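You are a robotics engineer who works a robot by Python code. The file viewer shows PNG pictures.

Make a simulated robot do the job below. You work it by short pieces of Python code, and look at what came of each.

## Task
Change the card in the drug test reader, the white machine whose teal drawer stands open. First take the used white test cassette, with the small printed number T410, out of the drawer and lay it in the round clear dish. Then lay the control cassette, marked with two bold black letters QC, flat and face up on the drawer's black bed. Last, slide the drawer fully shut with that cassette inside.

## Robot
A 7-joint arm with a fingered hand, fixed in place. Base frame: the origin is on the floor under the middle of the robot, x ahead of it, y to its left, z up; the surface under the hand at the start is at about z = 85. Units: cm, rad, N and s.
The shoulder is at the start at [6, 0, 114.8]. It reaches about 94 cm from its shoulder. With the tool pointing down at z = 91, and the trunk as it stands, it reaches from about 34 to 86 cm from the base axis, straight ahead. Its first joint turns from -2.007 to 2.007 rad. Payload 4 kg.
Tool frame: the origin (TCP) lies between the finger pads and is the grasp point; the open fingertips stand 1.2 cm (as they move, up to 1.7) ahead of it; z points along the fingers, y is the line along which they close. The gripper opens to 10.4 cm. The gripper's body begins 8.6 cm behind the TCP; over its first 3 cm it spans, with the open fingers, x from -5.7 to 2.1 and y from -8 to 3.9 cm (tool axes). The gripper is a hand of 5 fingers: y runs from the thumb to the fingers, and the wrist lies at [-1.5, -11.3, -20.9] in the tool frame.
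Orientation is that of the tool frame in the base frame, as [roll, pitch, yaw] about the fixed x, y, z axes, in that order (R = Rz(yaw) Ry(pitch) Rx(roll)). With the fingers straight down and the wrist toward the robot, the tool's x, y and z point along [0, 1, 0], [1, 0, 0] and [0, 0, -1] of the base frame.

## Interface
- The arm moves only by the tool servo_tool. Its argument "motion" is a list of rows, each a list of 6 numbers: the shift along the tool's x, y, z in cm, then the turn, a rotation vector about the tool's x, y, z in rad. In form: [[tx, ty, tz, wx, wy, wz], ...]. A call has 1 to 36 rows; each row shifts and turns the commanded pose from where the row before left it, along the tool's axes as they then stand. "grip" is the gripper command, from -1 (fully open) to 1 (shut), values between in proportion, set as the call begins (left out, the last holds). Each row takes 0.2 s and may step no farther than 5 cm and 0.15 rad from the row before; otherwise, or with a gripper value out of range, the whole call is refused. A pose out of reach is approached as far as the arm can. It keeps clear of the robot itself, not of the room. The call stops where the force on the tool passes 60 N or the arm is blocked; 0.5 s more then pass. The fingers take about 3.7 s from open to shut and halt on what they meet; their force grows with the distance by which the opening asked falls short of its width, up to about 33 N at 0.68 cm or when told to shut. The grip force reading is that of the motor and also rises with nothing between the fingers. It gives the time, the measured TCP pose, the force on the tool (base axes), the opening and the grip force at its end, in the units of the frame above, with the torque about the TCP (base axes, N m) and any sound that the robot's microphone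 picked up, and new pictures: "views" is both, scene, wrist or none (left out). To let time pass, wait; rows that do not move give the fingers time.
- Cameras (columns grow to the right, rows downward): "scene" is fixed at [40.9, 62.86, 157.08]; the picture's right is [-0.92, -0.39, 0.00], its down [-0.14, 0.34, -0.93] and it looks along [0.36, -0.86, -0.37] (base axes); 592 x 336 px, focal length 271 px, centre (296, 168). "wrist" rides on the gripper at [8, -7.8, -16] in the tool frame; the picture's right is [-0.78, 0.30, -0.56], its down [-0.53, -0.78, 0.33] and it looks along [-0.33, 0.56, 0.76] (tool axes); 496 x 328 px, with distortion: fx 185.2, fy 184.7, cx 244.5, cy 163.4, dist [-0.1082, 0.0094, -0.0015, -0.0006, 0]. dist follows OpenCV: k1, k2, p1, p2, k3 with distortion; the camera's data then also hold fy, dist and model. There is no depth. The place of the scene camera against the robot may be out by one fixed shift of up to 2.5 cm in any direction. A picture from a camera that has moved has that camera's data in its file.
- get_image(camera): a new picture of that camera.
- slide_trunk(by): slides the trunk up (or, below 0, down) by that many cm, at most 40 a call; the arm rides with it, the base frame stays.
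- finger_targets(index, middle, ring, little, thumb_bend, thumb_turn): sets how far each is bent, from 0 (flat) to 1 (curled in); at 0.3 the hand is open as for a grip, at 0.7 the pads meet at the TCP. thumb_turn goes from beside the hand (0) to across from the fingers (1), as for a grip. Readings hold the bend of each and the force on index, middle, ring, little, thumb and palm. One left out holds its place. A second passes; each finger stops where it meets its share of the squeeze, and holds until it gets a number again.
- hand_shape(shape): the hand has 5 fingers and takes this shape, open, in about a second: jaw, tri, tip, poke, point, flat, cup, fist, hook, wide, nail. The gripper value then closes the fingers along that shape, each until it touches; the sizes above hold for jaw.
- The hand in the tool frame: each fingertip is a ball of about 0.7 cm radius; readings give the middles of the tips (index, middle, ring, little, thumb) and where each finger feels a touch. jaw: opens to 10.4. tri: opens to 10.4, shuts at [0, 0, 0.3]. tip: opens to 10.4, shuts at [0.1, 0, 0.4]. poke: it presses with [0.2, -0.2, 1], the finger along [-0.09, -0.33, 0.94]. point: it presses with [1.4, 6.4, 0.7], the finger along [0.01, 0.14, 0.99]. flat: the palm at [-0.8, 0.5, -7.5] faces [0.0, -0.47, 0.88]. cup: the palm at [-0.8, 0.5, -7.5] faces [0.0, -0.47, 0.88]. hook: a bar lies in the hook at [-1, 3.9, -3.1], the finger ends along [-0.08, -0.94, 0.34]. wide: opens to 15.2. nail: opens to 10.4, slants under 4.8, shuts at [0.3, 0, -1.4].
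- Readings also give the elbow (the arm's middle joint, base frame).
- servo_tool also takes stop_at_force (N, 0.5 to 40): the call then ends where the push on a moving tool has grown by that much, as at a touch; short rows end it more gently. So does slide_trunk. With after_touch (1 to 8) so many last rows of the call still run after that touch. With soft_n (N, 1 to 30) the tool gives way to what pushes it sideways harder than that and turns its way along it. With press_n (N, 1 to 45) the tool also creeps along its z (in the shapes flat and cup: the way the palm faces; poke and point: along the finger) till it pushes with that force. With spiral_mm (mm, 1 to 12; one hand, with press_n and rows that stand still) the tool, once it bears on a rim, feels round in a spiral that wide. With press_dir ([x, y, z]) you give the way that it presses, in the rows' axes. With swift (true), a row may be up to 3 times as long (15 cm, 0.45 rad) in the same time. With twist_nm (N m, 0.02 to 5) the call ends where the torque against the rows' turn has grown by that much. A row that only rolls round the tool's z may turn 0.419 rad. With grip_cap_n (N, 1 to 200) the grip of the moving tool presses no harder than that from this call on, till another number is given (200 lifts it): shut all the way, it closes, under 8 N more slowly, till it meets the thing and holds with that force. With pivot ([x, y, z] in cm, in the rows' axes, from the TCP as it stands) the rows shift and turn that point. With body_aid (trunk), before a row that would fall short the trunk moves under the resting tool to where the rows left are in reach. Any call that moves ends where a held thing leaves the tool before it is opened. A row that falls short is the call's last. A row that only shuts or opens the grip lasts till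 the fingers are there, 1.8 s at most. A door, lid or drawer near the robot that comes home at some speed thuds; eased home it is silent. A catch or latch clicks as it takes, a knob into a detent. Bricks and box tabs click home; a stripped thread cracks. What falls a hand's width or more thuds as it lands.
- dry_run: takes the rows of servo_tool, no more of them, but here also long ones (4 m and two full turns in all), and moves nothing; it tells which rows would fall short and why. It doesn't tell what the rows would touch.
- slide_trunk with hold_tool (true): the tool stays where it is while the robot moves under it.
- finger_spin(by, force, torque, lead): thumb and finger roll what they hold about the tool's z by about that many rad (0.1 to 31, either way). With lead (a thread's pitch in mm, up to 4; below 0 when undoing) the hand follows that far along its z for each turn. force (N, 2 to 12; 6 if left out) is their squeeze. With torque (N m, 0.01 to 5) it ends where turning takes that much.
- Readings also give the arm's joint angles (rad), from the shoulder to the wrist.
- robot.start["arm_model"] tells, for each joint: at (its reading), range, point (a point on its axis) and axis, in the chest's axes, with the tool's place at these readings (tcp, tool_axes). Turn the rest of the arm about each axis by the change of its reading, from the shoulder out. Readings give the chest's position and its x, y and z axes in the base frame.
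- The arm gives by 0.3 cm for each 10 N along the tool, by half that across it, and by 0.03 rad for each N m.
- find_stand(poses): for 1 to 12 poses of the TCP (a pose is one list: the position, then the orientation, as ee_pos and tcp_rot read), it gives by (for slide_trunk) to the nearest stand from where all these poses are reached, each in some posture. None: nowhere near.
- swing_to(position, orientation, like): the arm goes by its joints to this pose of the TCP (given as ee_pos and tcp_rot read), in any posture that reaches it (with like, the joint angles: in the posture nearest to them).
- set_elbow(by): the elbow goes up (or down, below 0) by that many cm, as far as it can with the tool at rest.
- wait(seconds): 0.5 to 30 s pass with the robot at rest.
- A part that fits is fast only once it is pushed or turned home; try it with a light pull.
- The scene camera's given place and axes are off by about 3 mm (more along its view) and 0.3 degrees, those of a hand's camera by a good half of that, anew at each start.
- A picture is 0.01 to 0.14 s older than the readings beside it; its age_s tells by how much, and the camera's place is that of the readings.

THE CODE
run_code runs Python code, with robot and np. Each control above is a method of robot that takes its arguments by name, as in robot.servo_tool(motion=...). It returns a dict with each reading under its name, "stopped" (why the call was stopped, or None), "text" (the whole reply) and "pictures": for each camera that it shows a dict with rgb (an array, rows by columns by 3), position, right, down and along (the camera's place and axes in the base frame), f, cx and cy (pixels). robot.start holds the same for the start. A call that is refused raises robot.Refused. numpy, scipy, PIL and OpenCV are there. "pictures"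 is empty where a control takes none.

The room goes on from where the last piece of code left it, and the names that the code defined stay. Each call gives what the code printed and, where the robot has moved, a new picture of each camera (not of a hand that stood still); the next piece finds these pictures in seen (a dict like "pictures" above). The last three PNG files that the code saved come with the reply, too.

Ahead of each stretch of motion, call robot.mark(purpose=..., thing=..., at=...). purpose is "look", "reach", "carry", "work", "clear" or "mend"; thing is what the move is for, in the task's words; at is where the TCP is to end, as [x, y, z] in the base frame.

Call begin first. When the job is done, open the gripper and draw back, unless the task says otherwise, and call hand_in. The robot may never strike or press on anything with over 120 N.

Request:
begin()

```text
The code runs in /workdir/runs/start0.
clock: 0.0
ee_pos: [57.45, -33.43, 107.95]
tcp_rot: [-3.141, 0.001, 1.57]
wrist_force: [0.4, -0.3, 0.1]
wrist_torque: [0.0, -0.06, -0.03]
gripper_width: 10.34
finger_force: 0.1
shape: jaw
bend: [0.3, 0.3, 0.3, 0.3, 0.3, 0.97]
finger forces: [0.0, 0.0, 0.1, 0.2, 0.0, 0.0]
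fingertips: [[0.57, 5.79, 0.31], [-1.12, 5.88, 0.42], [-2.85, 5.9, 0.02], [-4.27, 5.69, -1.92], [-0.03, -5.84, 0.24]]
joint angles: [0.874, 0.653, 0.244, 1.337, 0.408, 0.702, -0.967]
elbow: [19.77, -16.35, 142.92]
trunk travel left (down, up): [-72.8, 26.2]
chest position: [0.23, 0.01, 114.81]
chest axes: [[1.0, 0.0, -0.0013], [0.0, 1.0, 0.0006], [0.0013, -0.0006, 1.0]]
at 0 s; pictures: scene, wrist
```

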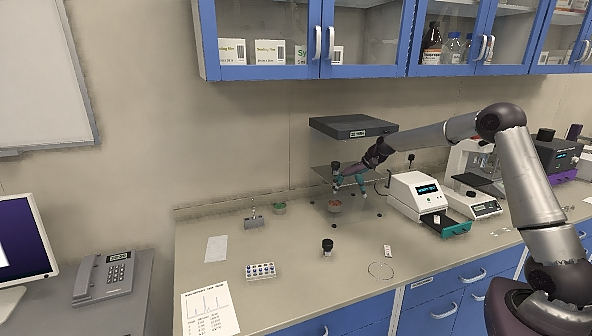

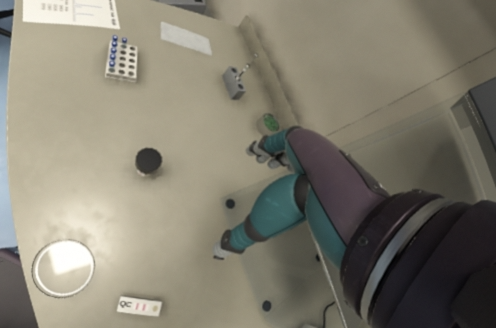

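```python
import cv2
from PIL import Image
s=robot.start
print(s.keys())
for k,v in s['pictures'].items():
    print(k,{a:b for a,b in v.items() if a!='rgb'})
print(s['arm_model'])
def crop(p,box,sc,name):
    im=Image.fromarray(p['rgb']) if isinstance(p,dict) else Image.fromarray(p)
    im=im.crop(box).resize((int((box[2]-box[0])*sc),int((box[3]-box[1])*sc)),Image.BICUBIC); im.save(name)
crop(s['pictures']['scene'],(350,150,520,300),7,'a.png')
crop(s['pictures']['wrist'],(0,0,496,328),2.5,'b.png')
crop(s['pictures']['scene'],(0,0,592,336),2.5,'c.png')
```

```text
dict_keys(['stopped', 'text', 'clock', 'ee_pos', 'tcp_rot', 'wrist_force', 'wrist_torque', 'gripper_width', 'finger_force', 'shape', 'bend', 'finger forces', 'fingertips', 'joint angles', 'elbow', 'trunk travel left (down, up)', 'chest position', 'chest axes', 'pictures', 'arm_model'])
scene {'position': array([ 40.9 ,  62.86, 157.08]), 'right': array([-0.9206, -0.3905,  0.    ]), 'down': array([-0.1434,  0.3381, -0.9301]), 'along': array([ 0.3632, -0.8563, -0.3673]), 'f': 271.4, 'cx': 296.0, 'cy': 168.0, 'age_s': 0.096}
wrist {'position': array([ 49.79, -25.55, 124.07]), 'right': array([ 0.2959, -0.7766,  0.5562]), 'down': array([-0.7771, -0.5344, -0.3326]), 'along': array([ 0.5555, -0.3338, -0.7615]), 'f': 185.2, 'cx': 244.5, 'cy': 163.4, 'fy': 184.7, 'dist': array([-0.1082,  0.0094, -0.0015, -0.0006,  0.    ]), 'model': 'radial', 'age_s': 0.022}
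{'at': [0.87389, 0.65258, 0.24452, 1.33657, 0.40771, 0.7025, -0.96709], 'range': [[-1.95477, 1.95477], [-0.31416, 2.70526], [-2.56563, 2.56563], [0.03491, 2.6529], [-2.86234, 2.86234], [-2.00713, 2.00713], [-3.00197, 3.00197]], 'point': [[5.86, 0.07, -9.98], [5.85, 0.07, 0.02], [9.93, -4.81, 8.37], [19.45, -16.21, 27.86], [27.88, -22.17, 23.52], [45.8, -34.83, 14.3], [50.02, -34.83, 8.72]], 'axis': [[0.0013, -0.0006, -1.0], [0.7668, 0.6419, 0.0006], [0.3887, -0.4651, 0.7953], [0.6203, 0.7704, 0.1474], [0.7529, -0.5321, -0.3873], [0.6567, 0.5679, 0.4962], [0.6031, -0.0005, -0.7976]], 'slides': [False, False, False, False, False, False, False], 'tcp': [57.18, -33.34, -6.6], 'tool_axes': [[0.0, 1.0, -0.0006], [1.0, 0.0, 0.0017], [0.0017, -0.0006, -1.0]]}
at 0 s; pictures: a.png, b.png, c.png
```

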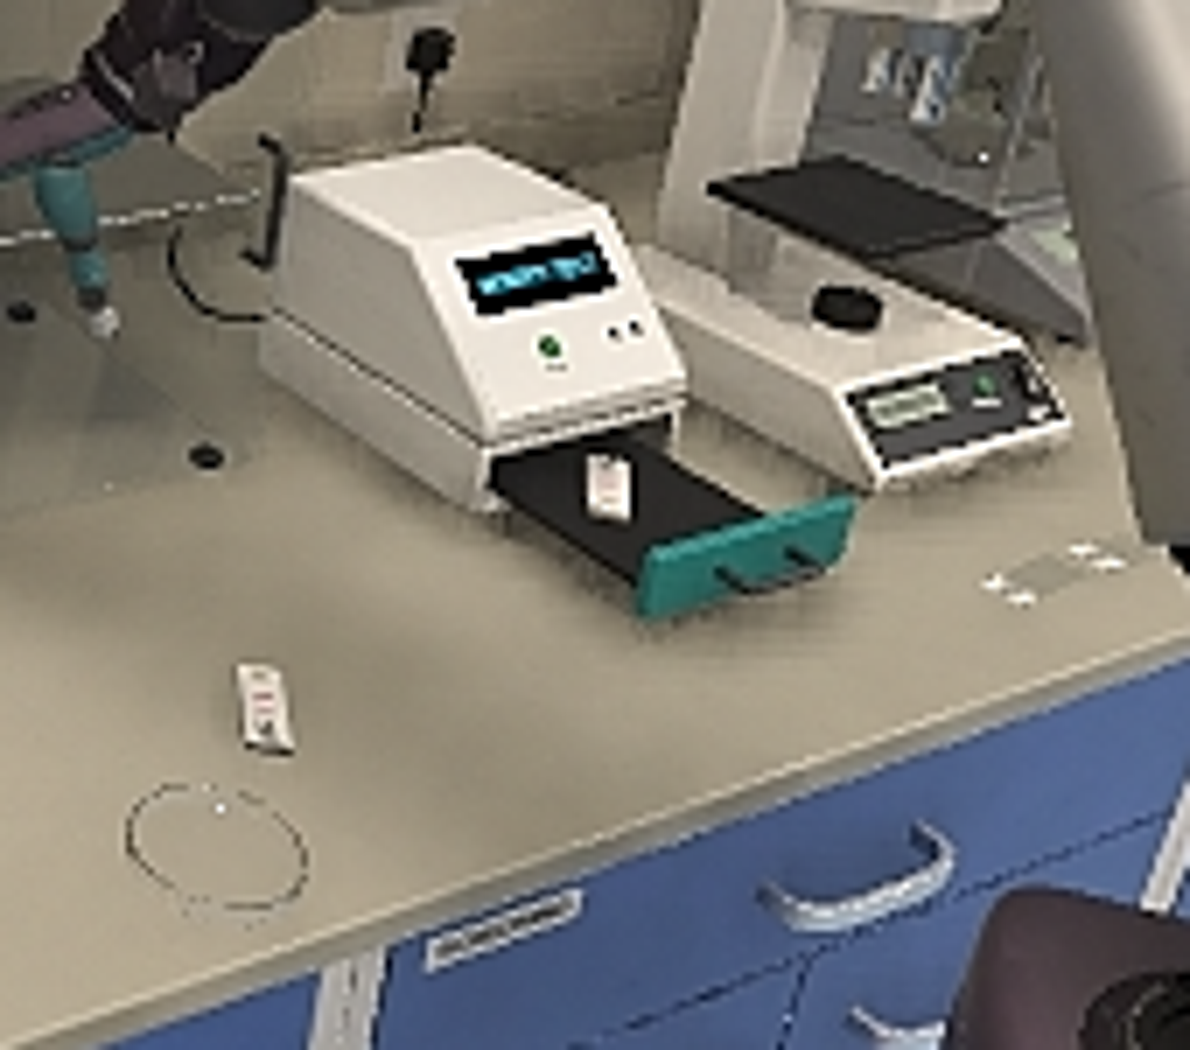

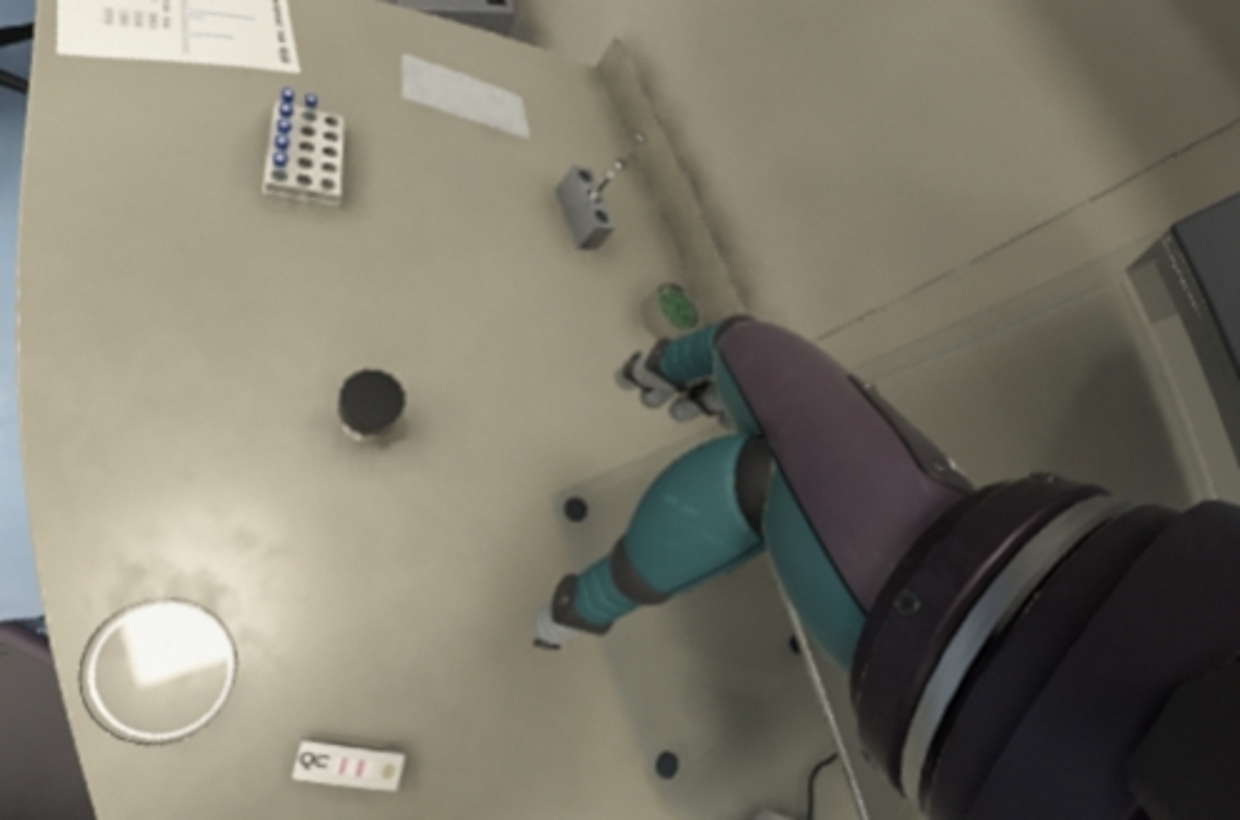

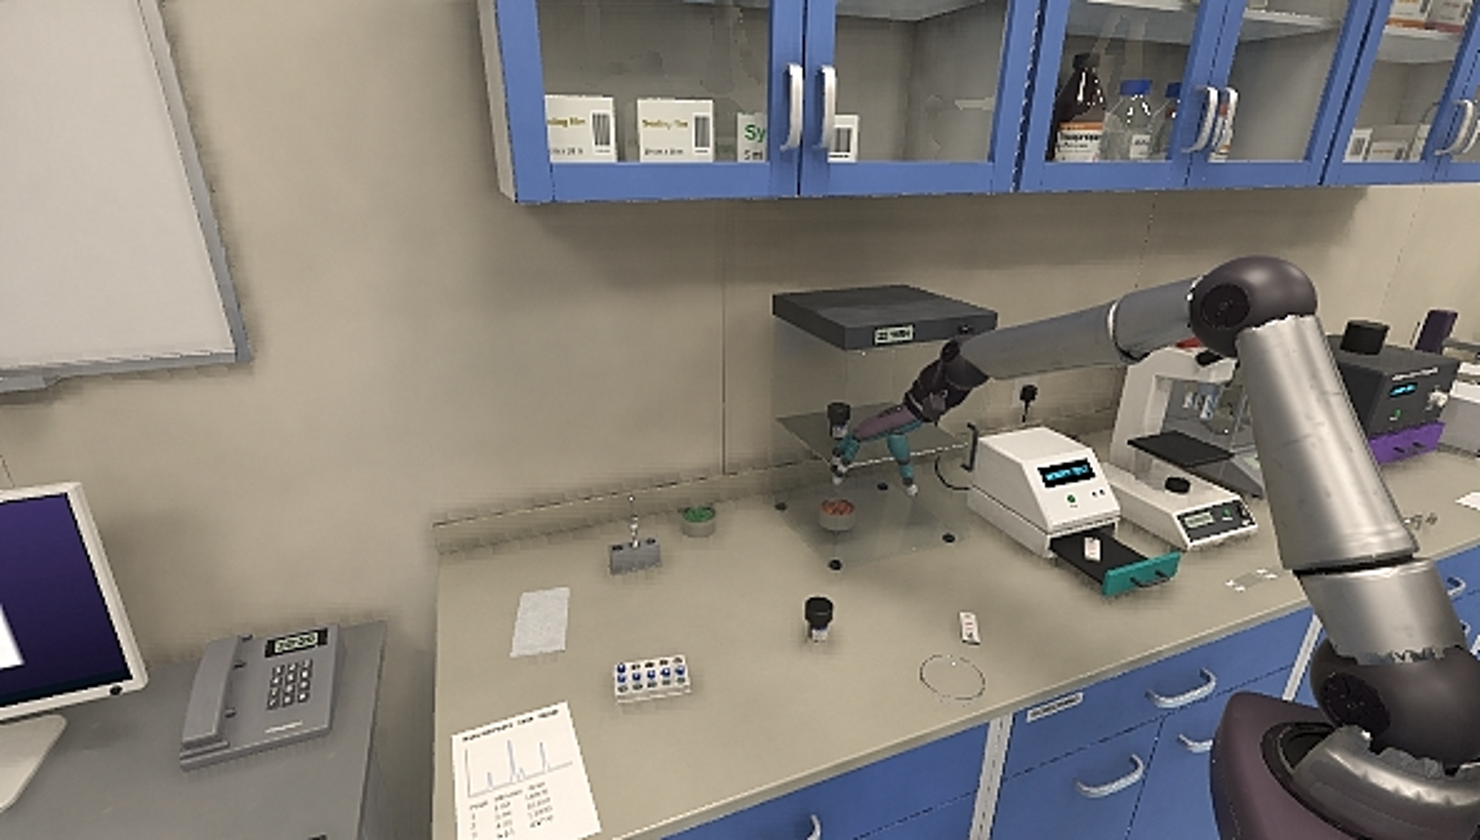

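```python
from scipy.spatial.transform import Rotation as Rot
np.set_printoptions(precision=2,suppress=True)
def ray(p,u,v):
    if 'dist' in p:
        K=np.array([[p['f'],0,p['cx']],[0,p['fy'],p['cy']],[0,0,1]])
        x,y=cv2.undistortPointsIter(np.array([[[u,v]]],float),K,np.array(p['dist']),None,None,(3,100,1e-9))[0,0]
    else:
        x=(u-p['cx'])/p['f']; y=(v-p['cy'])/p['f']
    d=x*np.array(p['right'])+y*np.array(p['down'])+np.array(p['along'])
    return np.array(p['position'],float),d/np.linalg.norm(d)
def onz(p,u,v,z):
    o,d=ray(p,u,v); return o+d*(z-o[2])/d[2]
def proj(p,P):
    q=np.array(P,float)-p['position']; c=np.array([q@p['right'],q@p['down'],q@p['along']])
    if 'dist' in p:
        K=np.array([[p['f'],0,p['cx']],[0,p['fy'],p['cy']],[0,0,1]])
        return cv2.projectPoints(c[None],np.zeros(3),np.zeros(3),K,np.array(p['dist']))[0][0,0]
    return np.array([p['cx']+p['f']*c[0]/c[2],p['cy']+p['f']*c[1]/c[2]])
def tri(*obs):
    A=np.zeros((3,3));b=np.zeros(3);rs=[]
    for p,u,v in obs:
        o,d=ray(p,u,v);M=np.eye(3)-np.outer(d,d);A+=M;b+=M@o;rs.append((o,M))
    X=np.linalg.solve(A,b)
    return X,[M@(X-o) for o,M in rs]
S0=s['pictures']['scene'];W0=s['pictures']['wrist']
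def avg(cam,n=8):
    ps=[robot.get_image(camera=cam) for i in range(n)]
    ps=[q['pictures'][cam] if 'pictures' in q else q for q in ps]
    p=dict(ps[-1]); p['rgb']=np.mean([q['rgb'].astype(float) for q in ps],0).round().astype(np.uint8); return p
S0=avg('scene');W0=avg('wrist')
def grid(p,box,sc,name,step=10,pts=()):
    from PIL import ImageDraw
    im=Image.fromarray(p['rgb']).crop(box).resize((int((box[2]-box[0])*sc),int((box[3]-box[1])*sc)),Image.BICUBIC)
    d=ImageDraw.Draw(im)
    for u in range((box[0]//step+1)*step,box[2],step):
        x=(u-box[0]+.5)*sc; d.line([x,0,x,8],fill='red'); d.text((x+2,8),str(u),fill='red')
    for v in range((box[1]//step+1)*step,box[3],step):
        y=(v-box[1]+.5)*sc; d.line([0,y,8,y],fill='red'); d.text((10,y-4),str(v),fill='red')
    for P in pts:
        u,v=proj(p,P); x=(u-box[0]+.5)*sc;y=(v-box[1]+.5)*sc; d.ellipse([x-2,y-2,x+2,y+2],fill='red')
    im.save(name)
grid(S0,(360,235,410,290),18,'a.png')
grid(W0,(20,225,180,328),7,'b.png')
grid(S0,(405,195,485,250),15,'c.png')
print('QC',onz(S0,387.3,250.5,85.5),onz(W0,139.5,306,85.5),tri((S0,387.3,250.5),(W0,139.5,306)))
print('dish',onz(S0,380.5,270.5,86),onz(W0,63.5,268,86))
print('T410',onz(S0,436.5,219,89))
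```

```text
QC [ 41.99 -34.58  85.5 ] [ 41.18 -33.88  85.5 ] (array([ 41.68, -33.62,  86.34]), [array([-0.3 , -0.06,  0.08]), array([ 0.3 ,  0.06, -0.08])])
dish [ 43.12 -21.24  86.  ] [ 42.29 -20.63  86.  ]
T410 [ 23.28 -62.09  89.  ]
at 0 s; pictures: a.png, b.png, c.png
```

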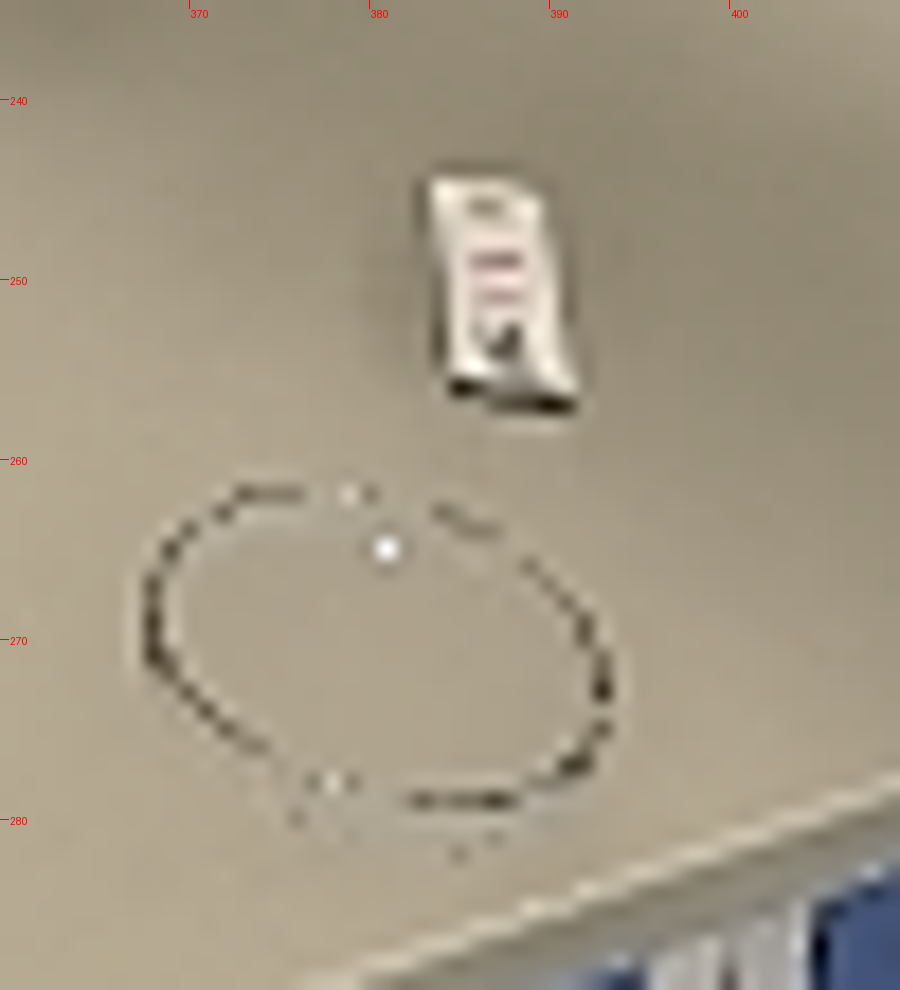

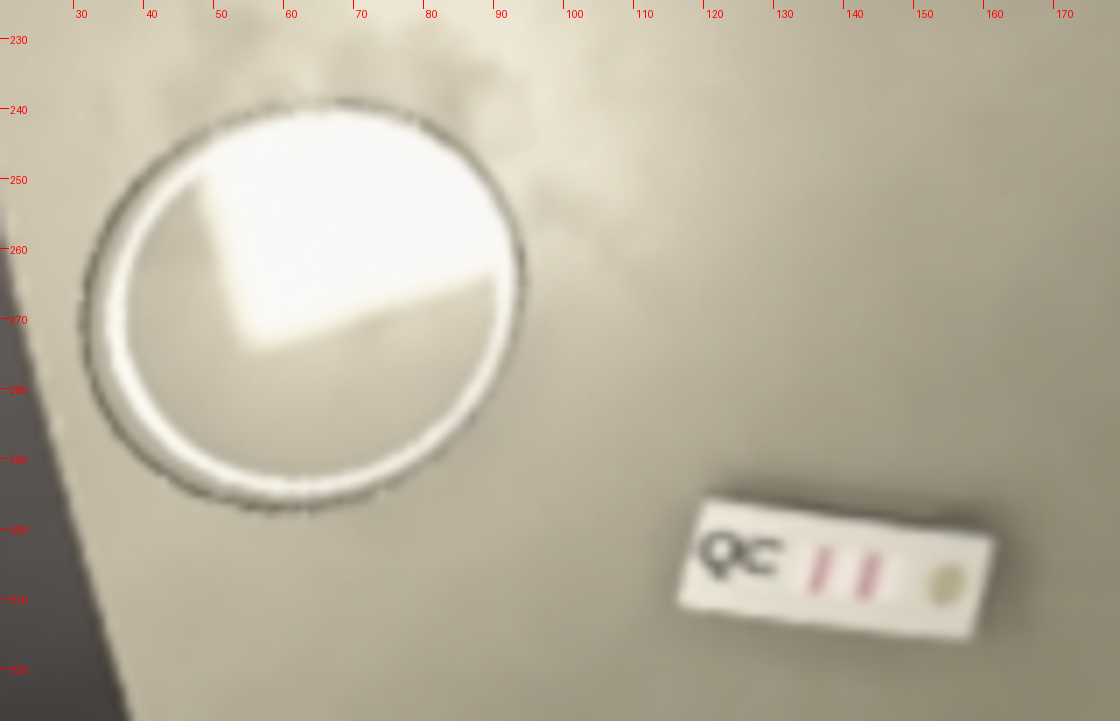

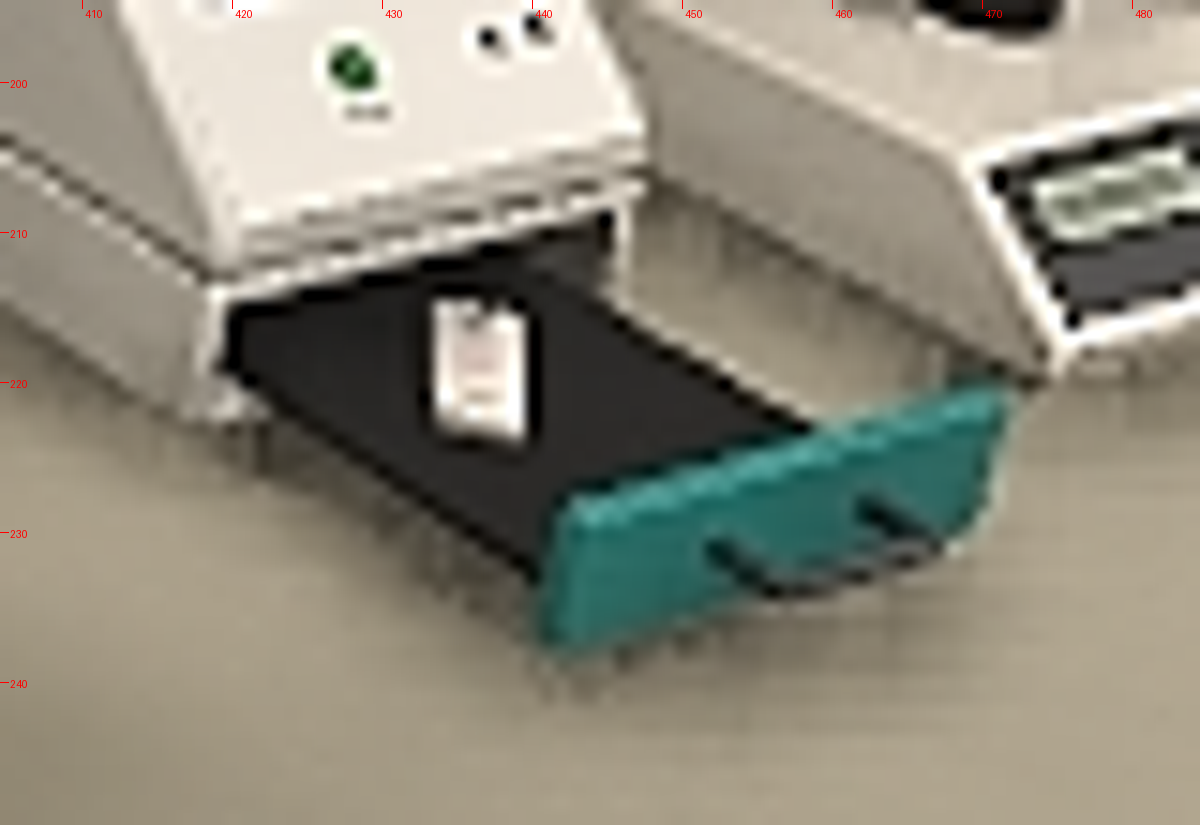

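```python
qc=[(120.2,295.7),(161.6,301.3),(158,315.7),(116.3,310.7)]
Q=np.array([onz(W0,u,v,85.6) for u,v in qc]);print(Q,Q.mean(0),[np.linalg.norm(Q[i]-Q[(i+1)%4]) for i in range(4)])
d=(Q[1]-Q[0]+Q[2]-Q[3]);print('ang',np.degrees(np.arctan2(d[1],d[0])))
for uv in [(383.2,244.3),(389.5,245),(391.3,256.3),(384.5,255.3)]: print(onz(S0,*uv,85.6))
print('dish')
for uv in [(31,271),(94.3,264),(66,238.8),(60,297.3)]: print(onz(W0,*uv,86.5))
for uv in [(368,269),(393,272),(375,262),(385,279)]: print(onz(S0,*uv,86.5))
print('counter edge')
for uv in [(350,295.5),(520,240)]: print(onz(S0,*uv,85))
for uv in [(20,255),(38,327),(8,150),(12,30)]: print(onz(W0,*uv,85))
print('reader')
for n,uv,z in [('fl bottom',(418,222.5),85.5),('back left bottom',(387,201),85.5),('front fl b',(441,238),86),('front r b',(469.5,229.5),86),('front l top',(442,228),91),('front r top',(471.5,220.5),91),('bed l',(419.5,219),88),('bed r',(445,214),88),('bed r2',(459,223),88),('bed l2',(440,232),88)]: print(n,onz(S0,*uv,z))
for z in (88,89):
  print([onz(S0,*uv,z) for uv in [(433.3,214.4),(439.5,215),(439.6,223),(433.6,222.3)]])
print('cabinet feet',[onz(S0,*uv,85) for uv in [(334,225.5),(379.3,215),(352.5,194.5),(312,202.5)]],[onz(W0,*uv,85) for uv in [(230,203.5),(266.3,305.5)]])
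print([ (proj(S0,np.array(s['ee_pos'])+Rot.from_euler('xyz',s['tcp_rot']).apply(f)),proj(W0,np.array(s['ee_pos'])+Rot.from_euler('xyz',s['tcp_rot']).apply(f))) for f in s['fingertips']])
grid(S0,(300,105,510,250),6,'a.png',pts=[np.array(s['ee_pos'])+Rot.from_euler('xyz',s['tcp_rot']).apply(f) for f in s['fingertips']])
```

```text
[[ 41.71 -30.24  85.6 ]
 [ 42.98 -37.05  85.6 ]
 [ 40.63 -37.49  85.6 ]
 [ 39.4  -30.75  85.6 ]] [ 41.18 -33.88  85.6 ] [np.float64(6.927143706313961), np.float64(2.388824892295857), np.float64(6.851231449821992), np.float64(2.359217076572244)]
ang -79.55157264695622
[ 43.98 -37.94  85.6 ]
[ 41.51 -38.49  85.6 ]
[ 40.18 -31.4   85.6 ]
[ 42.71 -30.97  85.6 ]
dish
[ 40.02 -16.99  86.5 ]
[ 44.73 -24.3   86.5 ]
[ 46.22 -18.72  86.5 ]
[ 38.48 -22.35  86.5 ]
[ 47.39 -19.66  86.5 ]
[ 38.87 -21.63  86.5 ]
[ 45.56 -24.45  86.5 ]
[ 41.15 -17.01  86.5 ]
counter edge
[51.   -6.61 85.  ]
[-10.12 -64.96  85.  ]
[ 40.89 -14.05  85.  ]
[ 33.12 -21.59  85.  ]
[53.11 -2.14 85.  ]
[72.53 17.58 85.  ]
reader
fl bottom [ 30.64 -61.67  85.5 ]
back left bottom [ 46.43 -78.12  85.5 ]
front fl b [ 21.51 -51.6   86.  ]
front r b [  9.2  -63.71  86.  ]
front l top [ 22.01 -51.51  91.  ]
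front r top [  9.52 -63.14  91.  ]
bed l [ 30.37 -60.81  88.  ]
bed r [ 18.99 -70.5   88.  ]
bed r2 [ 13.71 -64.21  88.  ]
bed l2 [ 22.17 -52.99  88.  ]
[array([ 24.23, -67.87,  88.  ]), array([ 21.5 , -68.43,  88.  ]), array([ 21.89, -60.74,  88.  ]), array([ 24.39, -60.3 ,  88.  ])]
[array([ 24.47, -65.98,  89.  ]), array([ 21.78, -66.53,  89.  ]), array([ 22.16, -58.95,  89.  ]), array([ 24.63, -58.52,  89.  ])]
cabinet feet [array([ 66.95, -44.34,  85.  ]), array([ 48.51, -62.32,  85.  ]), array([ 65.69, -79.47,  85.  ]), array([ 84.06, -61.3 ,  85.  ])] [array([ 65.91, -42.88,  85.  ]), array([ 47.62, -61.  ,  85.  ])]
[(array([338.16, 194.13]), array([248.79, 154.53])), (array([339.  , 192.57]), array([258.89, 161.75])), (array([340.09, 189.92]), array([271.1 , 167.88])), (array([341.74, 184.35]), array([289.79, 170.33])), (array([368.08, 198.69]), array([217.52, 254.97]))]
at 0 s; pictures: a.png
```

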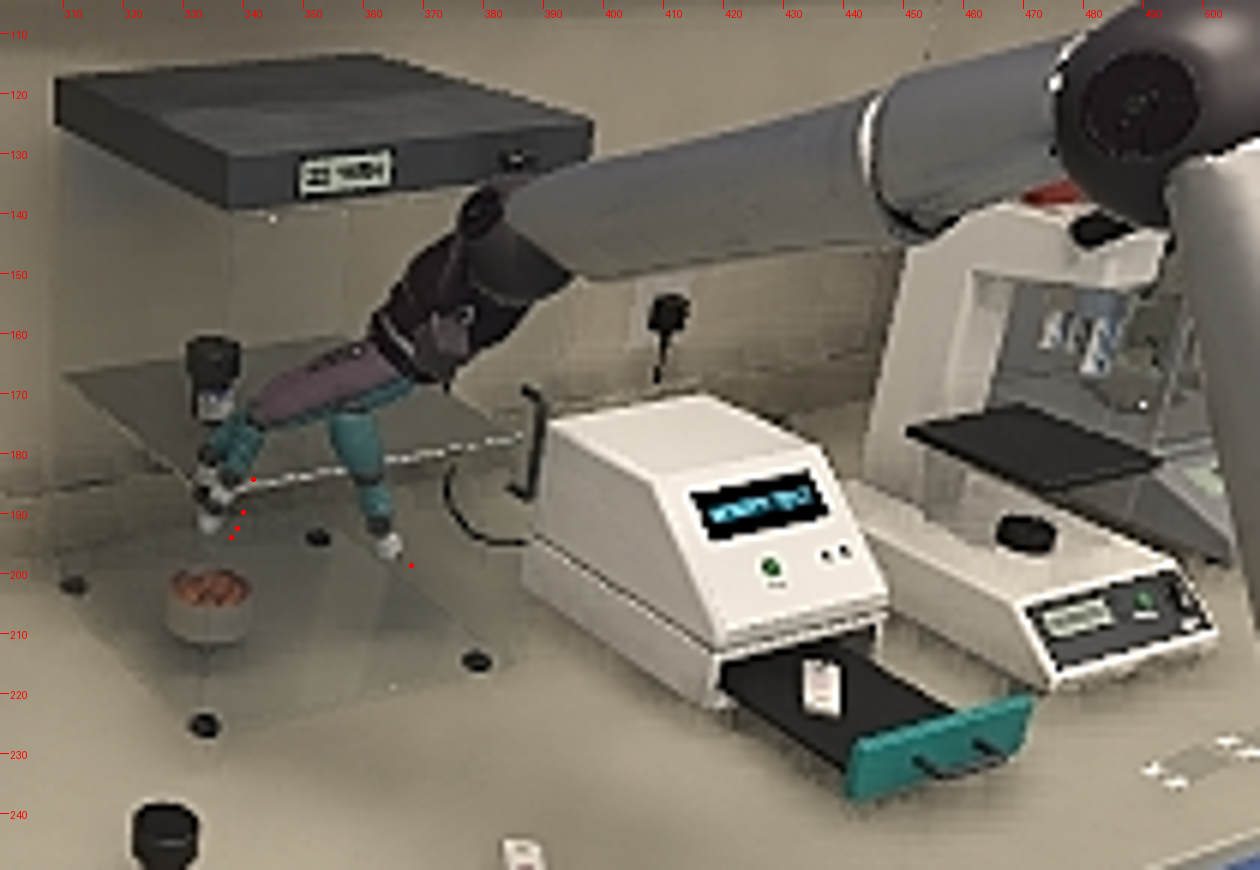

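```python
grid(S0,(320,170,390,232),15,'a.png',step=5)
grid(S0,(380,163,455,228),15,'b.png',step=5)
grid(W0,(205,190,345,328),7,'c.png')
```

```text
at 0 s; pictures: a.png, b.png, c.png
```

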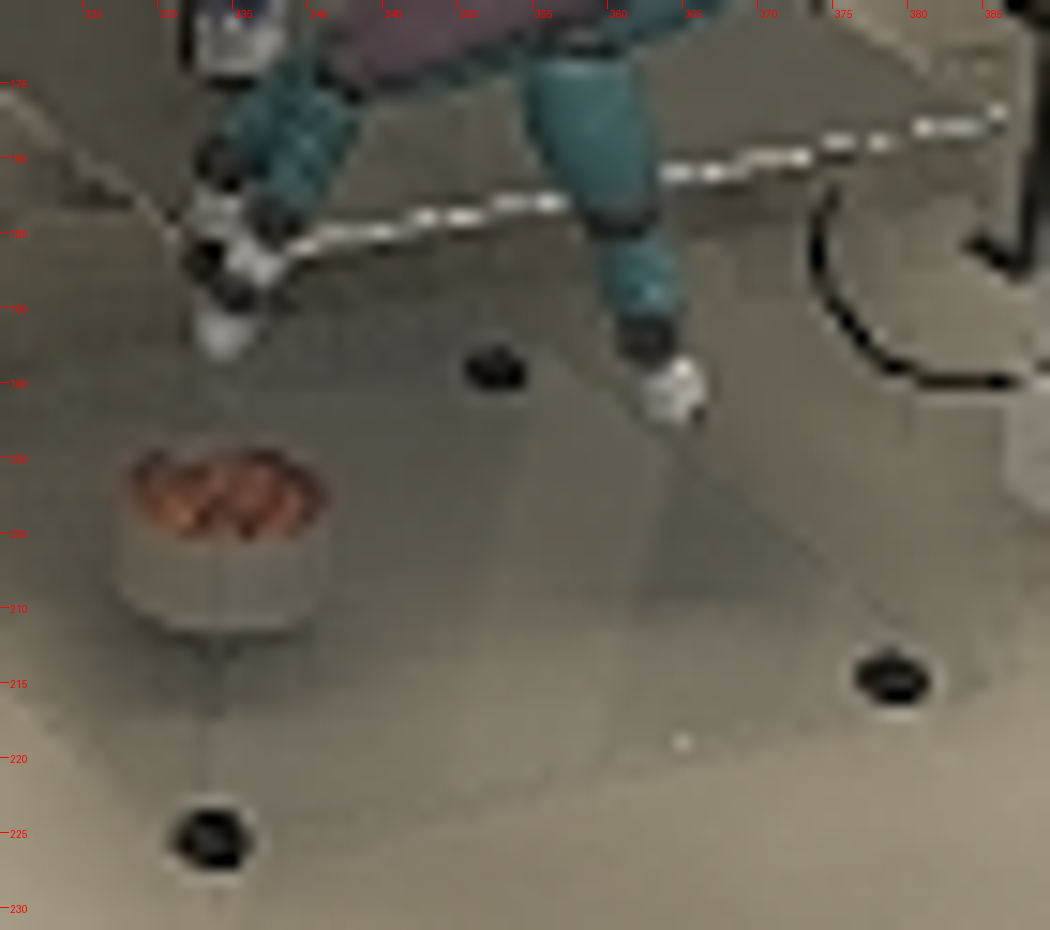

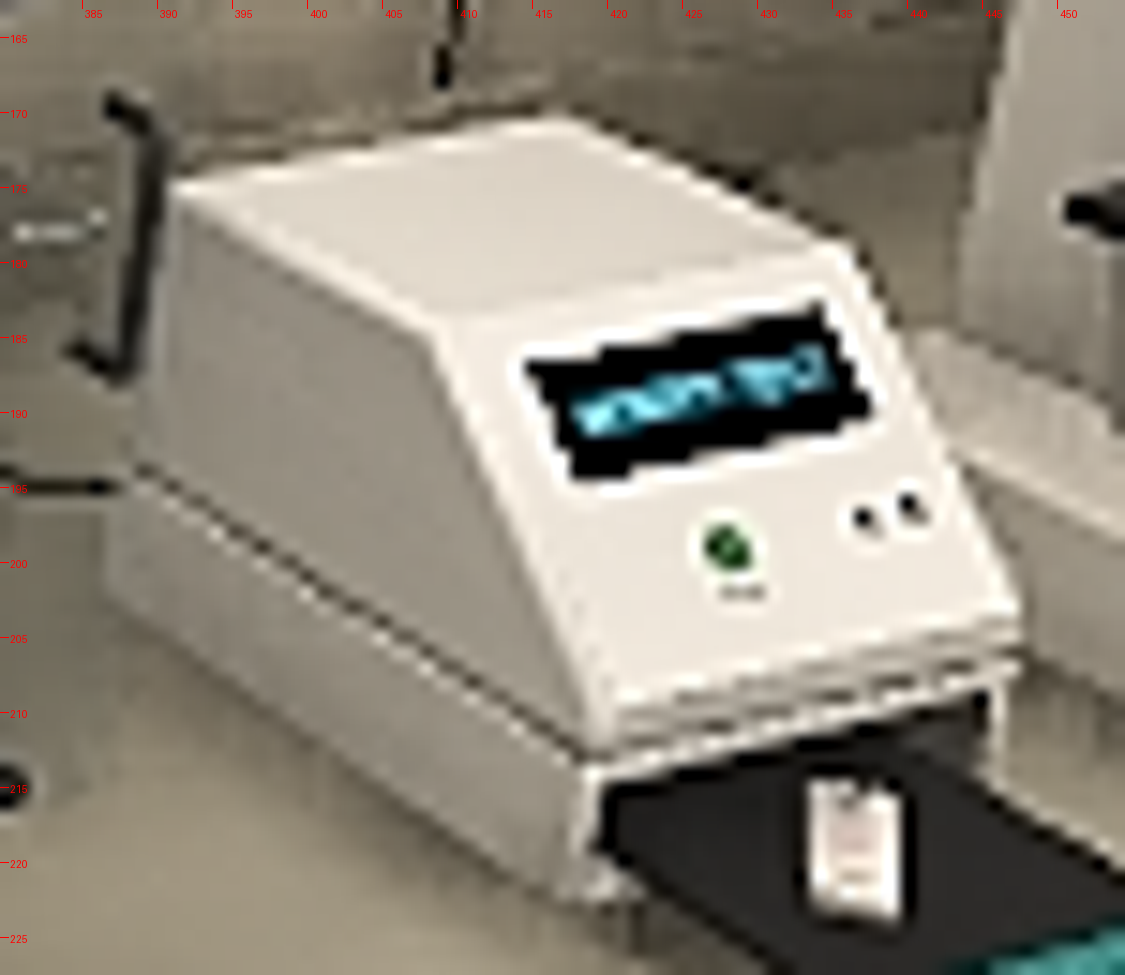

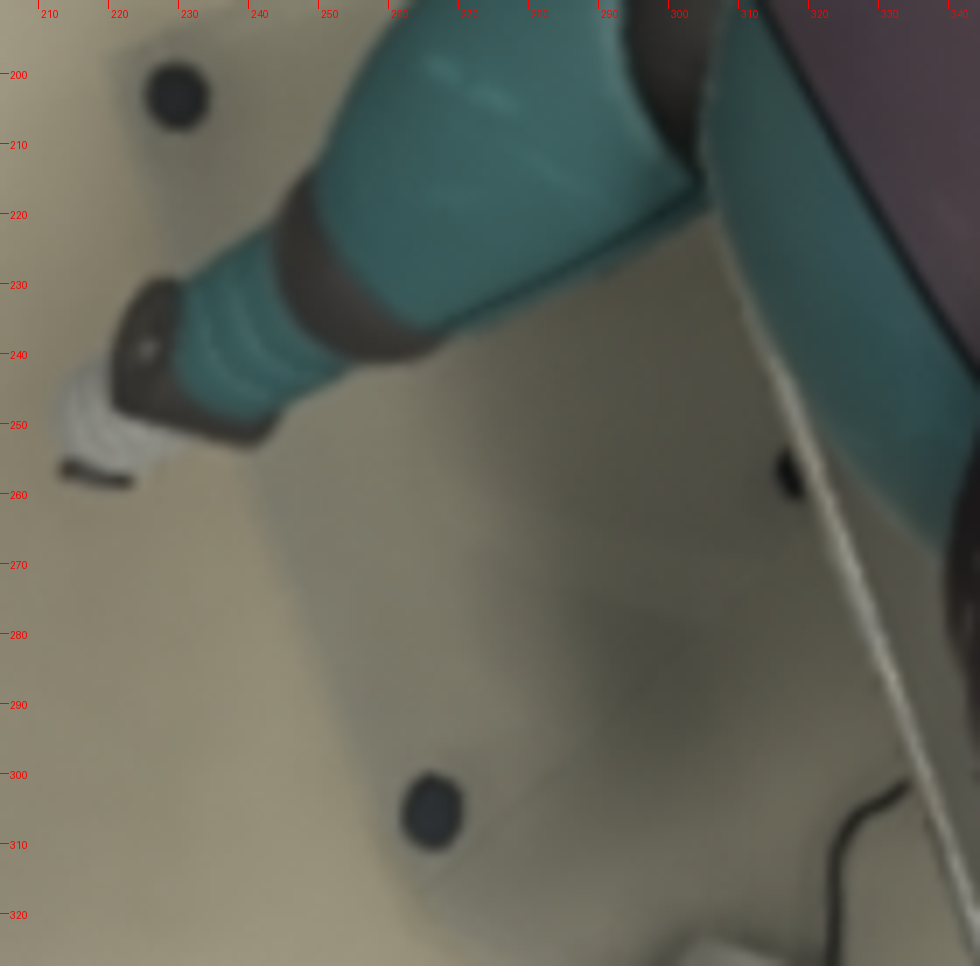

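```python
from scipy.optimize import least_squares
R0=Rot.from_euler('xyz',s['tcp_rot']);P0=np.array(s['ee_pos'])
pairs=[((387.1,250.2),(139.3,305.8)),((333.7,225.4),(229.8,203.2)),((379,214.7),(266.2,305.4)),((352.5,194.1),(318.8,256.5)),((380.4,270.4),(63.5,268)),((327.6,242),(148.6,160.5))]
tips=[((364.4,195.4),4),((334.5,191.4),0)]
def res(x):
    p=dict(S0);p['position']=S0['position']+x[:3];r=[]
    for (a,b) in pairs:
        X,e=tri((p,*a),(W0,*b)); r+=list(e[0]*2)
    for uv,i in tips: r+=list((proj(p,P0+R0.apply(s['fingertips'][i]))-uv)*.4)
    X,e=tri((p,*pairs[0][0]),(W0,*pairs[0][1])); r.append((X[2]-85.6)*.7)
    r+=list(x*.1)
    return r
o=least_squares(res,np.zeros(3));print(o.x,o.fun)
SH=o.x
def sc(p):
    p=dict(p);p['position']=np.array(p['position'])+SH;return p
S=sc(S0)
for a,b in pairs: print(tri((S,*a),(W0,*b)))
n=np.array([.695,-.719,0]);t=np.array([.719,.695,0])
fl=onz(S,417.7,222.3,85.6);print('fl',fl,fl@n,fl@t)
def onplane(p,u,v,nn,c):
    o,d=ray(p,u,v);return o+d*(c-o@nn)/(d@nn)
for nm,uv in [('base top',(418.3,213.7)),('slope start',(419,209.5)),('slope top',(408,184.5)),('back top',(390.5,175)),('bed',(419.5,219)),('bed2',(440,232.3)),('front bottom',(441.5,238)),('front top',(442.5,228.7))]:
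    X=onplane(S,*uv,t,fl@t-(.8 if 'bed' in nm else 0));print(nm,X,X@n)
for z in (87.5,88,88.5,89):
  C=np.array([onz(S,*uv,z) for uv in [(433.3,214.4),(439.5,215),(439.6,222.8),(433.6,222.1)]]);print(z,C.mean(0),C.mean(0)@n,C.mean(0)@t,C[0]-C[3],C[1]-C[2])
```

```text
[-0.9  -1.35 -1.58] [ 0.06  0.01 -0.01  0.26 -0.01  0.11  0.05  0.01 -0.01  0.25 -0.01  0.12
  0.09  0.02 -0.02  0.12 -0.    0.05  0.44  0.28  0.31  0.07 -0.02 -0.09
 -0.14 -0.16]
(array([ 41.19, -33.82,  85.57]), [array([ 0.03,  0.01, -0.01]), array([-0.03, -0.01,  0.01])])
(array([ 65.53, -42.48,  85.65]), [array([ 0.13, -0.01,  0.06]), array([-0.13,  0.01, -0.06])])
(array([ 47.62, -60.8 ,  85.19]), [array([ 0.02,  0.  , -0.01]), array([-0.02, -0.  ,  0.01])])
(array([ 64.34, -77.42,  85.45]), [array([ 0.13, -0.01,  0.06]), array([-0.13,  0.01, -0.06])])
(array([ 42.25, -20.65,  86.07]), [array([ 0.05,  0.01, -0.01]), array([-0.05, -0.01,  0.01])])
(array([ 62.64, -22.75,  90.9 ]), [array([ 0.06, -0.  ,  0.02]), array([-0.06,  0.  , -0.02])])
fl [ 30.11 -60.22  85.6 ] 64.22623826025743 -20.203300736665117
base top [ 30.51 -60.63  89.89] 64.79956590775242
slope start [ 30.55 -60.67  92.07] 64.8542021908571
slope top [ 36.72 -67.06 100.83] 73.73800898361256
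back top [ 45.45 -76.09 100.76] 86.29731075825018
bed [ 29.58 -60.82  87.16] 64.29101432546962
bed2 [ 21.54 -52.51  87.36] 52.72200965640216
front bottom [ 20.83 -50.62  85.92] 50.86717203414457
front top [ 21.19 -50.99  90.22] 51.387240771942935
87.5 [ 22.38 -63.78  87.5 ] 61.41403129233279 -28.23875172072282 [-0.16 -7.27  0.  ] [-0.37 -7.4   0.  ]
88 [ 22.51 -62.86  88.  ] 60.84166717741702 -27.505271286727204 [-0.16 -7.22  0.  ] [-0.37 -7.34  0.  ]
88.5 [ 22.64 -61.94  88.5 ] 60.26930306250125 -26.771790852731577 [-0.16 -7.16  0.  ] [-0.37 -7.29  0.  ]
89 [ 22.77 -61.02  89.  ] 59.69693894758548 -26.038310418735957 [-0.15 -7.11  0.  ] [-0.36 -7.23  0.  ]
at 0 s; pictures: none, as the robot has not moved
```

```python
def ori(yaw_deg,tilt_deg=0,lean_deg=0):
    a=np.radians(yaw_deg); y=np.array([np.cos(a),np.sin(a),0]); z=np.array([0,0,-1.]); x=np.cross(y,z)
    # tilt>0: hand leans to the tool's +x side (little finger side goes up)
    return Rot.from_matrix(np.c_[x,y,z])*Rot.from_rotvec([0,-np.radians(tilt_deg),0])*Rot.from_rotvec([np.radians(lean_deg),0,0])
last=s
def pose(r=None):
    r=r or last; return np.array(r['ee_pos'],float),Rot.from_euler('xyz',r['tcp_rot'])
def rows_from(poses,start=None):
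    P,R=start or pose();out=[]
    for P2,R2 in poses:
        out.append([*map(float,R.inv().apply(P2-P)),*map(float,(R.inv()*R2).as_rotvec())]);P,R=P2,R2
    return out
def seg(A,B,step=3.,rstep=.1,ease=False,n=None):
    (P,R),(P2,R2)=A,B;P2=np.array(P2,float);rv=(R.inv()*R2).as_rotvec()
    N=n or int(np.ceil(max(np.linalg.norm(P2-P)/step,np.linalg.norm(rv)/rstep,1)*(1.3 if ease else 1)))
    ts=np.arange(1,N+1)/N
    if ease: ts=.4*ts+.6*(3*ts**2-2*ts**3)
    return [(P+(P2-P)*k,R*Rot.from_rotvec(rv*k)) for k in ts]
def show(r):
    global last
    last=r;print(r['text'])
robot.mark(purpose='reach',thing='used test cassette T410',at=[22.5,-62.8,88.8])
r=robot.hand_shape(shape='tip');show(r)
print(ori(-2,30).as_matrix())
for yaw,tilt in [(-2,30),(-2,0),(178,0),(178,-15)]:
    print(yaw,tilt,robot.dry_run(motion=rows_from([(np.array([22,-58,100.]),ori(yaw,tilt)),(np.array([22.5,-62.8,88.8]),ori(yaw,tilt))]))['text'])
S1=sc(avg('scene'));W1=avg('wrist')
P,R=pose();tp=[P+R.apply(f) for f in r['fingertips']]
grid(S1,(320,140,390,210),14,'a.png',pts=tp);grid(W1,(190,100,400,300),5,'b.png',pts=tp)
```

```text
clock: 0.9
ee_pos: [57.42, -33.45, 107.97]
tcp_rot: [-3.141, -0.001, 1.57]
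wrist_force: [-1.2, -0.8, -0.4]
wrist_torque: [0.03, 0.01, -0.02]
gripper_width: 10.31
finger_force: 0.1
shape: tip
bend: [0.31, 0.9, 0.92, 0.92, 0.3, 0.97]
finger forces: [0.0, 0.0, 0.0, 0.0, 0.0, 0.1]
fingertips: [[0.12, 5.82, 0.28], [-0.91, -0.52, -4.17], [-2.48, -0.74, -5.03], [-3.73, -0.84, -5.61], [-0.03, -5.84, 0.24]]
joint angles: [0.874, 0.653, 0.244, 1.335, 0.407, 0.703, -0.967]
elbow: [19.77, -16.35, 142.92]
trunk travel left (down, up): [-72.8, 26.2]
chest position: [0.23, 0.01, 114.81]
chest axes: [[1.0, 0.0, -0.0013], [0.0, 1.0, 0.0006], [0.0013, -0.0006, 1.0]]
[[ 0.03  1.   -0.02]
 [ 0.87 -0.03 -0.5 ]
 [-0.5  -0.   -0.87]]
-2 30 every row is in reach
fingertips at the last pose, as now bent (base frame): [[28.3, -63.1, 88.6], [22.1, -61.5, 93.0], [21.7, -62.4, 94.5], [21.6, -63.2, 95.6], [16.6, -62.7, 88.7]]
-2 0 every row is in reach
fingertips at the last pose, as now bent (base frame): [[28.3, -62.9, 88.6], [22.0, -63.7, 93.1], [21.6, -65.3, 93.9], [21.4, -66.5, 94.5], [16.6, -62.6, 88.7]]
178 0 would fall short: row 1, 2 (row 1: joint 6 at its end (1 is at the shoulder); short by 20.8 cm and 1.466 rad; another posture of the arm reaches the last pose; with body_aid the robot looks for a place from which the rows are in reach)
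fingertips at the last pose, as now bent (base frame): [[16.7, -62.7, 88.6], [22.9, -61.9, 93.1], [23.4, -60.3, 93.9], [23.5, -59.1, 94.5], [28.4, -63.0, 88.7]]
178 -15 would fall short: row 1, 2 (row 1: joint 6, 7 at its end (1 is at the shoulder); short by 11.0 cm and 0.768 rad; another posture of the arm reaches the last pose; with body_aid the robot looks for a place from which the rows are in reach)
fingertips at the last pose, as now bent (base frame): [[16.7, -62.8, 88.6], [22.9, -60.9, 92.7], [23.4, -59.1, 93.1], [23.5, -57.8, 93.4], [28.4, -63.1, 88.7]]
at 1 s; pictures: scene, wrist, a.png, b.png
```

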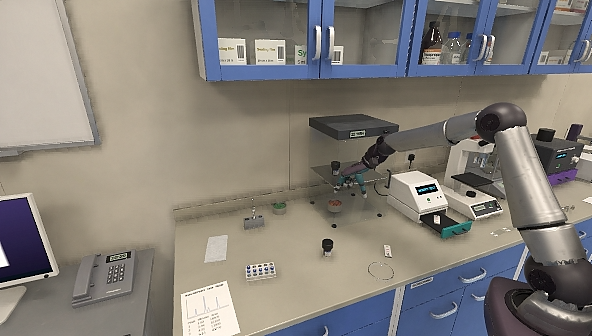

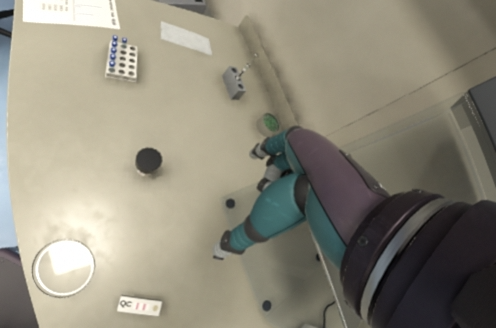

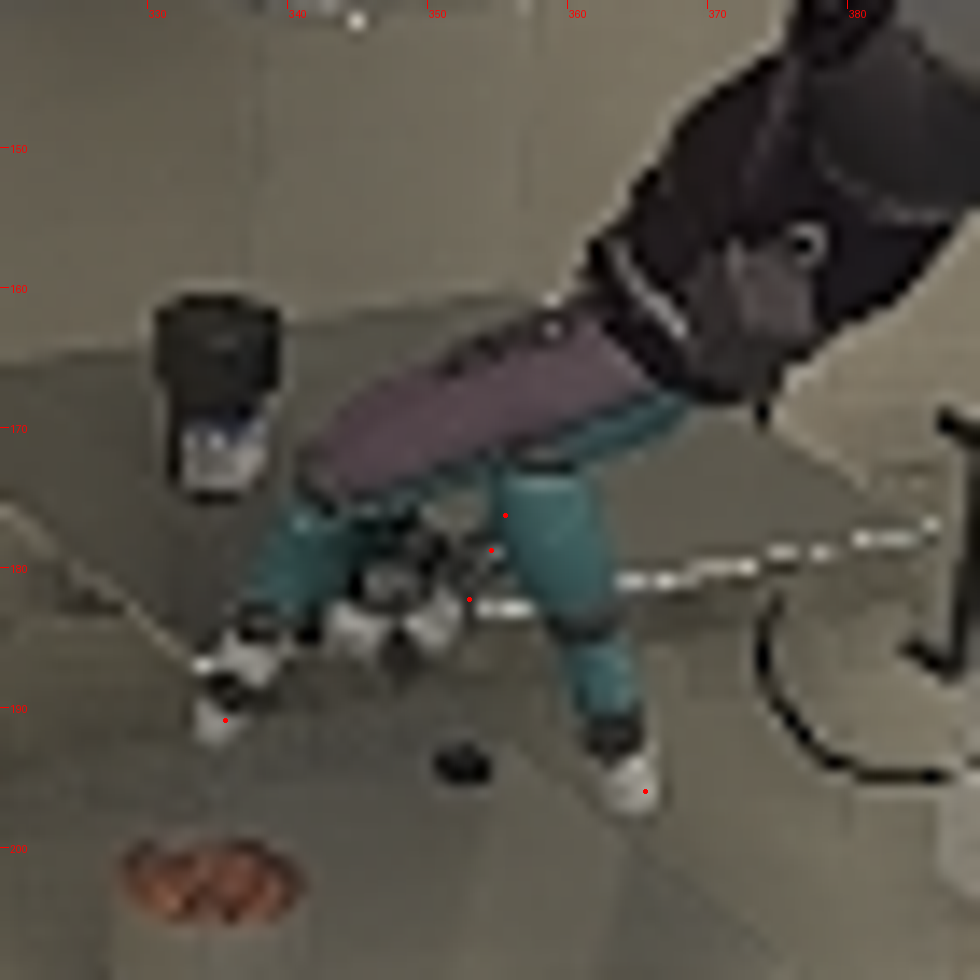

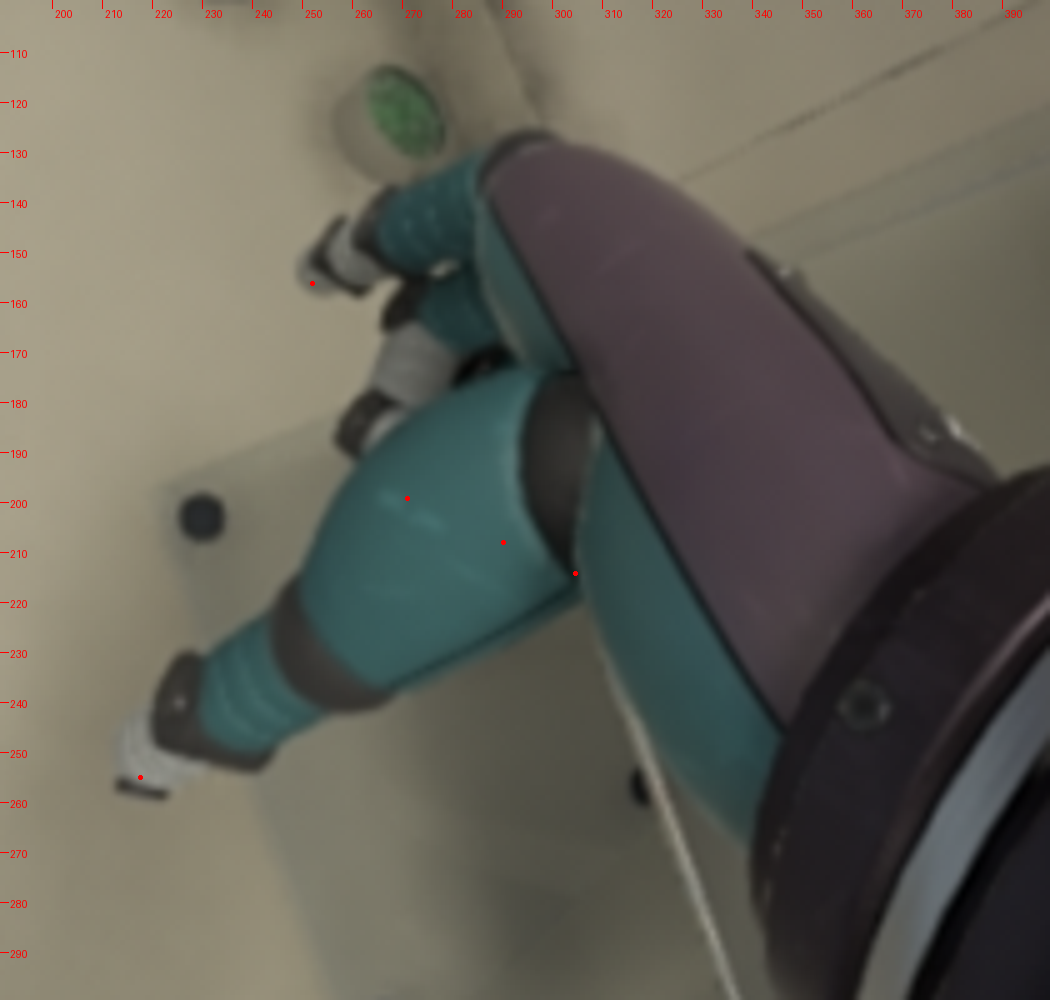

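```python
print('cab handle',[ (onplane(S,388.5,180,t,c),onplane(S,388.5,180,t,c)@n) for c in (-7,-9)])
g=lambda w:1-w/5.2
A=pose();B=(np.array([22.2,-57.2,97.0]),ori(-2,35))
ps=seg(A,B,step=3,ease=True)
N=len(ps);ps=[(P-n*2.0*np.sin(np.pi*(i+1)/N),R) for i,(P,R) in enumerate(ps)]
rows=rows_from(ps);dr=robot.dry_run(motion=rows);print(N,dr['text'])
if 'every row' in dr['text']:
    robot.mark(purpose='reach',thing='used test cassette T410',at=B[0].tolist())
    r=robot.servo_tool(motion=rows,grip=g(4.0));show(r)
    S2=sc(avg('scene'));W2=avg('wrist')
    P,R=pose();tp=[P+R.apply(f) for f in r['fingertips']]
    grid(S2,(400,150,500,250),10,'a.png',pts=tp);grid(W2,(100,80,400,328),4,'b.png',pts=tp)
```

```text
cab handle [(array([ 45.24, -56.87, 105.88]), np.float64(72.32995258532497)), (array([ 45.37, -59.89, 104.62]), np.float64(74.59091571120761))]
20 every row is in reach
fingertips at the last pose, as now bent (base frame): [[28.0, -57.5, 96.8], [21.8, -55.5, 101.1], [21.4, -56.3, 102.6], [21.3, -57.0, 103.8], [16.3, -57.1, 96.9]]
clock: 6.2
ee_pos: [22.14, -57.3, 97.17]
tcp_rot: [3.141, 0.607, 1.535]
wrist_force: [-0.2, 0.1, 0.5]
wrist_torque: [0.03, -0.03, 0.04]
gripper_width: 3.91
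finger_force: 0.1
shape: tip
bend: [0.53, 0.93, 0.95, 0.96, 0.55, 1.0]
finger forces: [0.0, 0.0, 0.1, 0.0, 0.1, 0.0]
fingertips: [[-0.01, 2.77, 0.4], [-0.84, -0.39, -4.72], [-2.49, -0.71, -5.52], [-3.66, -0.81, -6.24], [-0.02, -2.79, 0.34]]
joint angles: [1.957, 0.843, 0.691, 1.695, 0.782, 0.213, -2.508]
elbow: [-3.94, -24.25, 138.19]
joints allow a turn about the tool's z of: [0.0, -2.793]
trunk travel left (down, up): [-72.8, 26.2]
chest position: [-0.13, -0.29, 114.82]
chest axes: [[1.0, 0.0, 0.0001], [0.0, 1.0, 0.0011], [-0.0001, -0.0011, 1.0]]
at 6 s; pictures: scene, wrist, a.png, b.png
```

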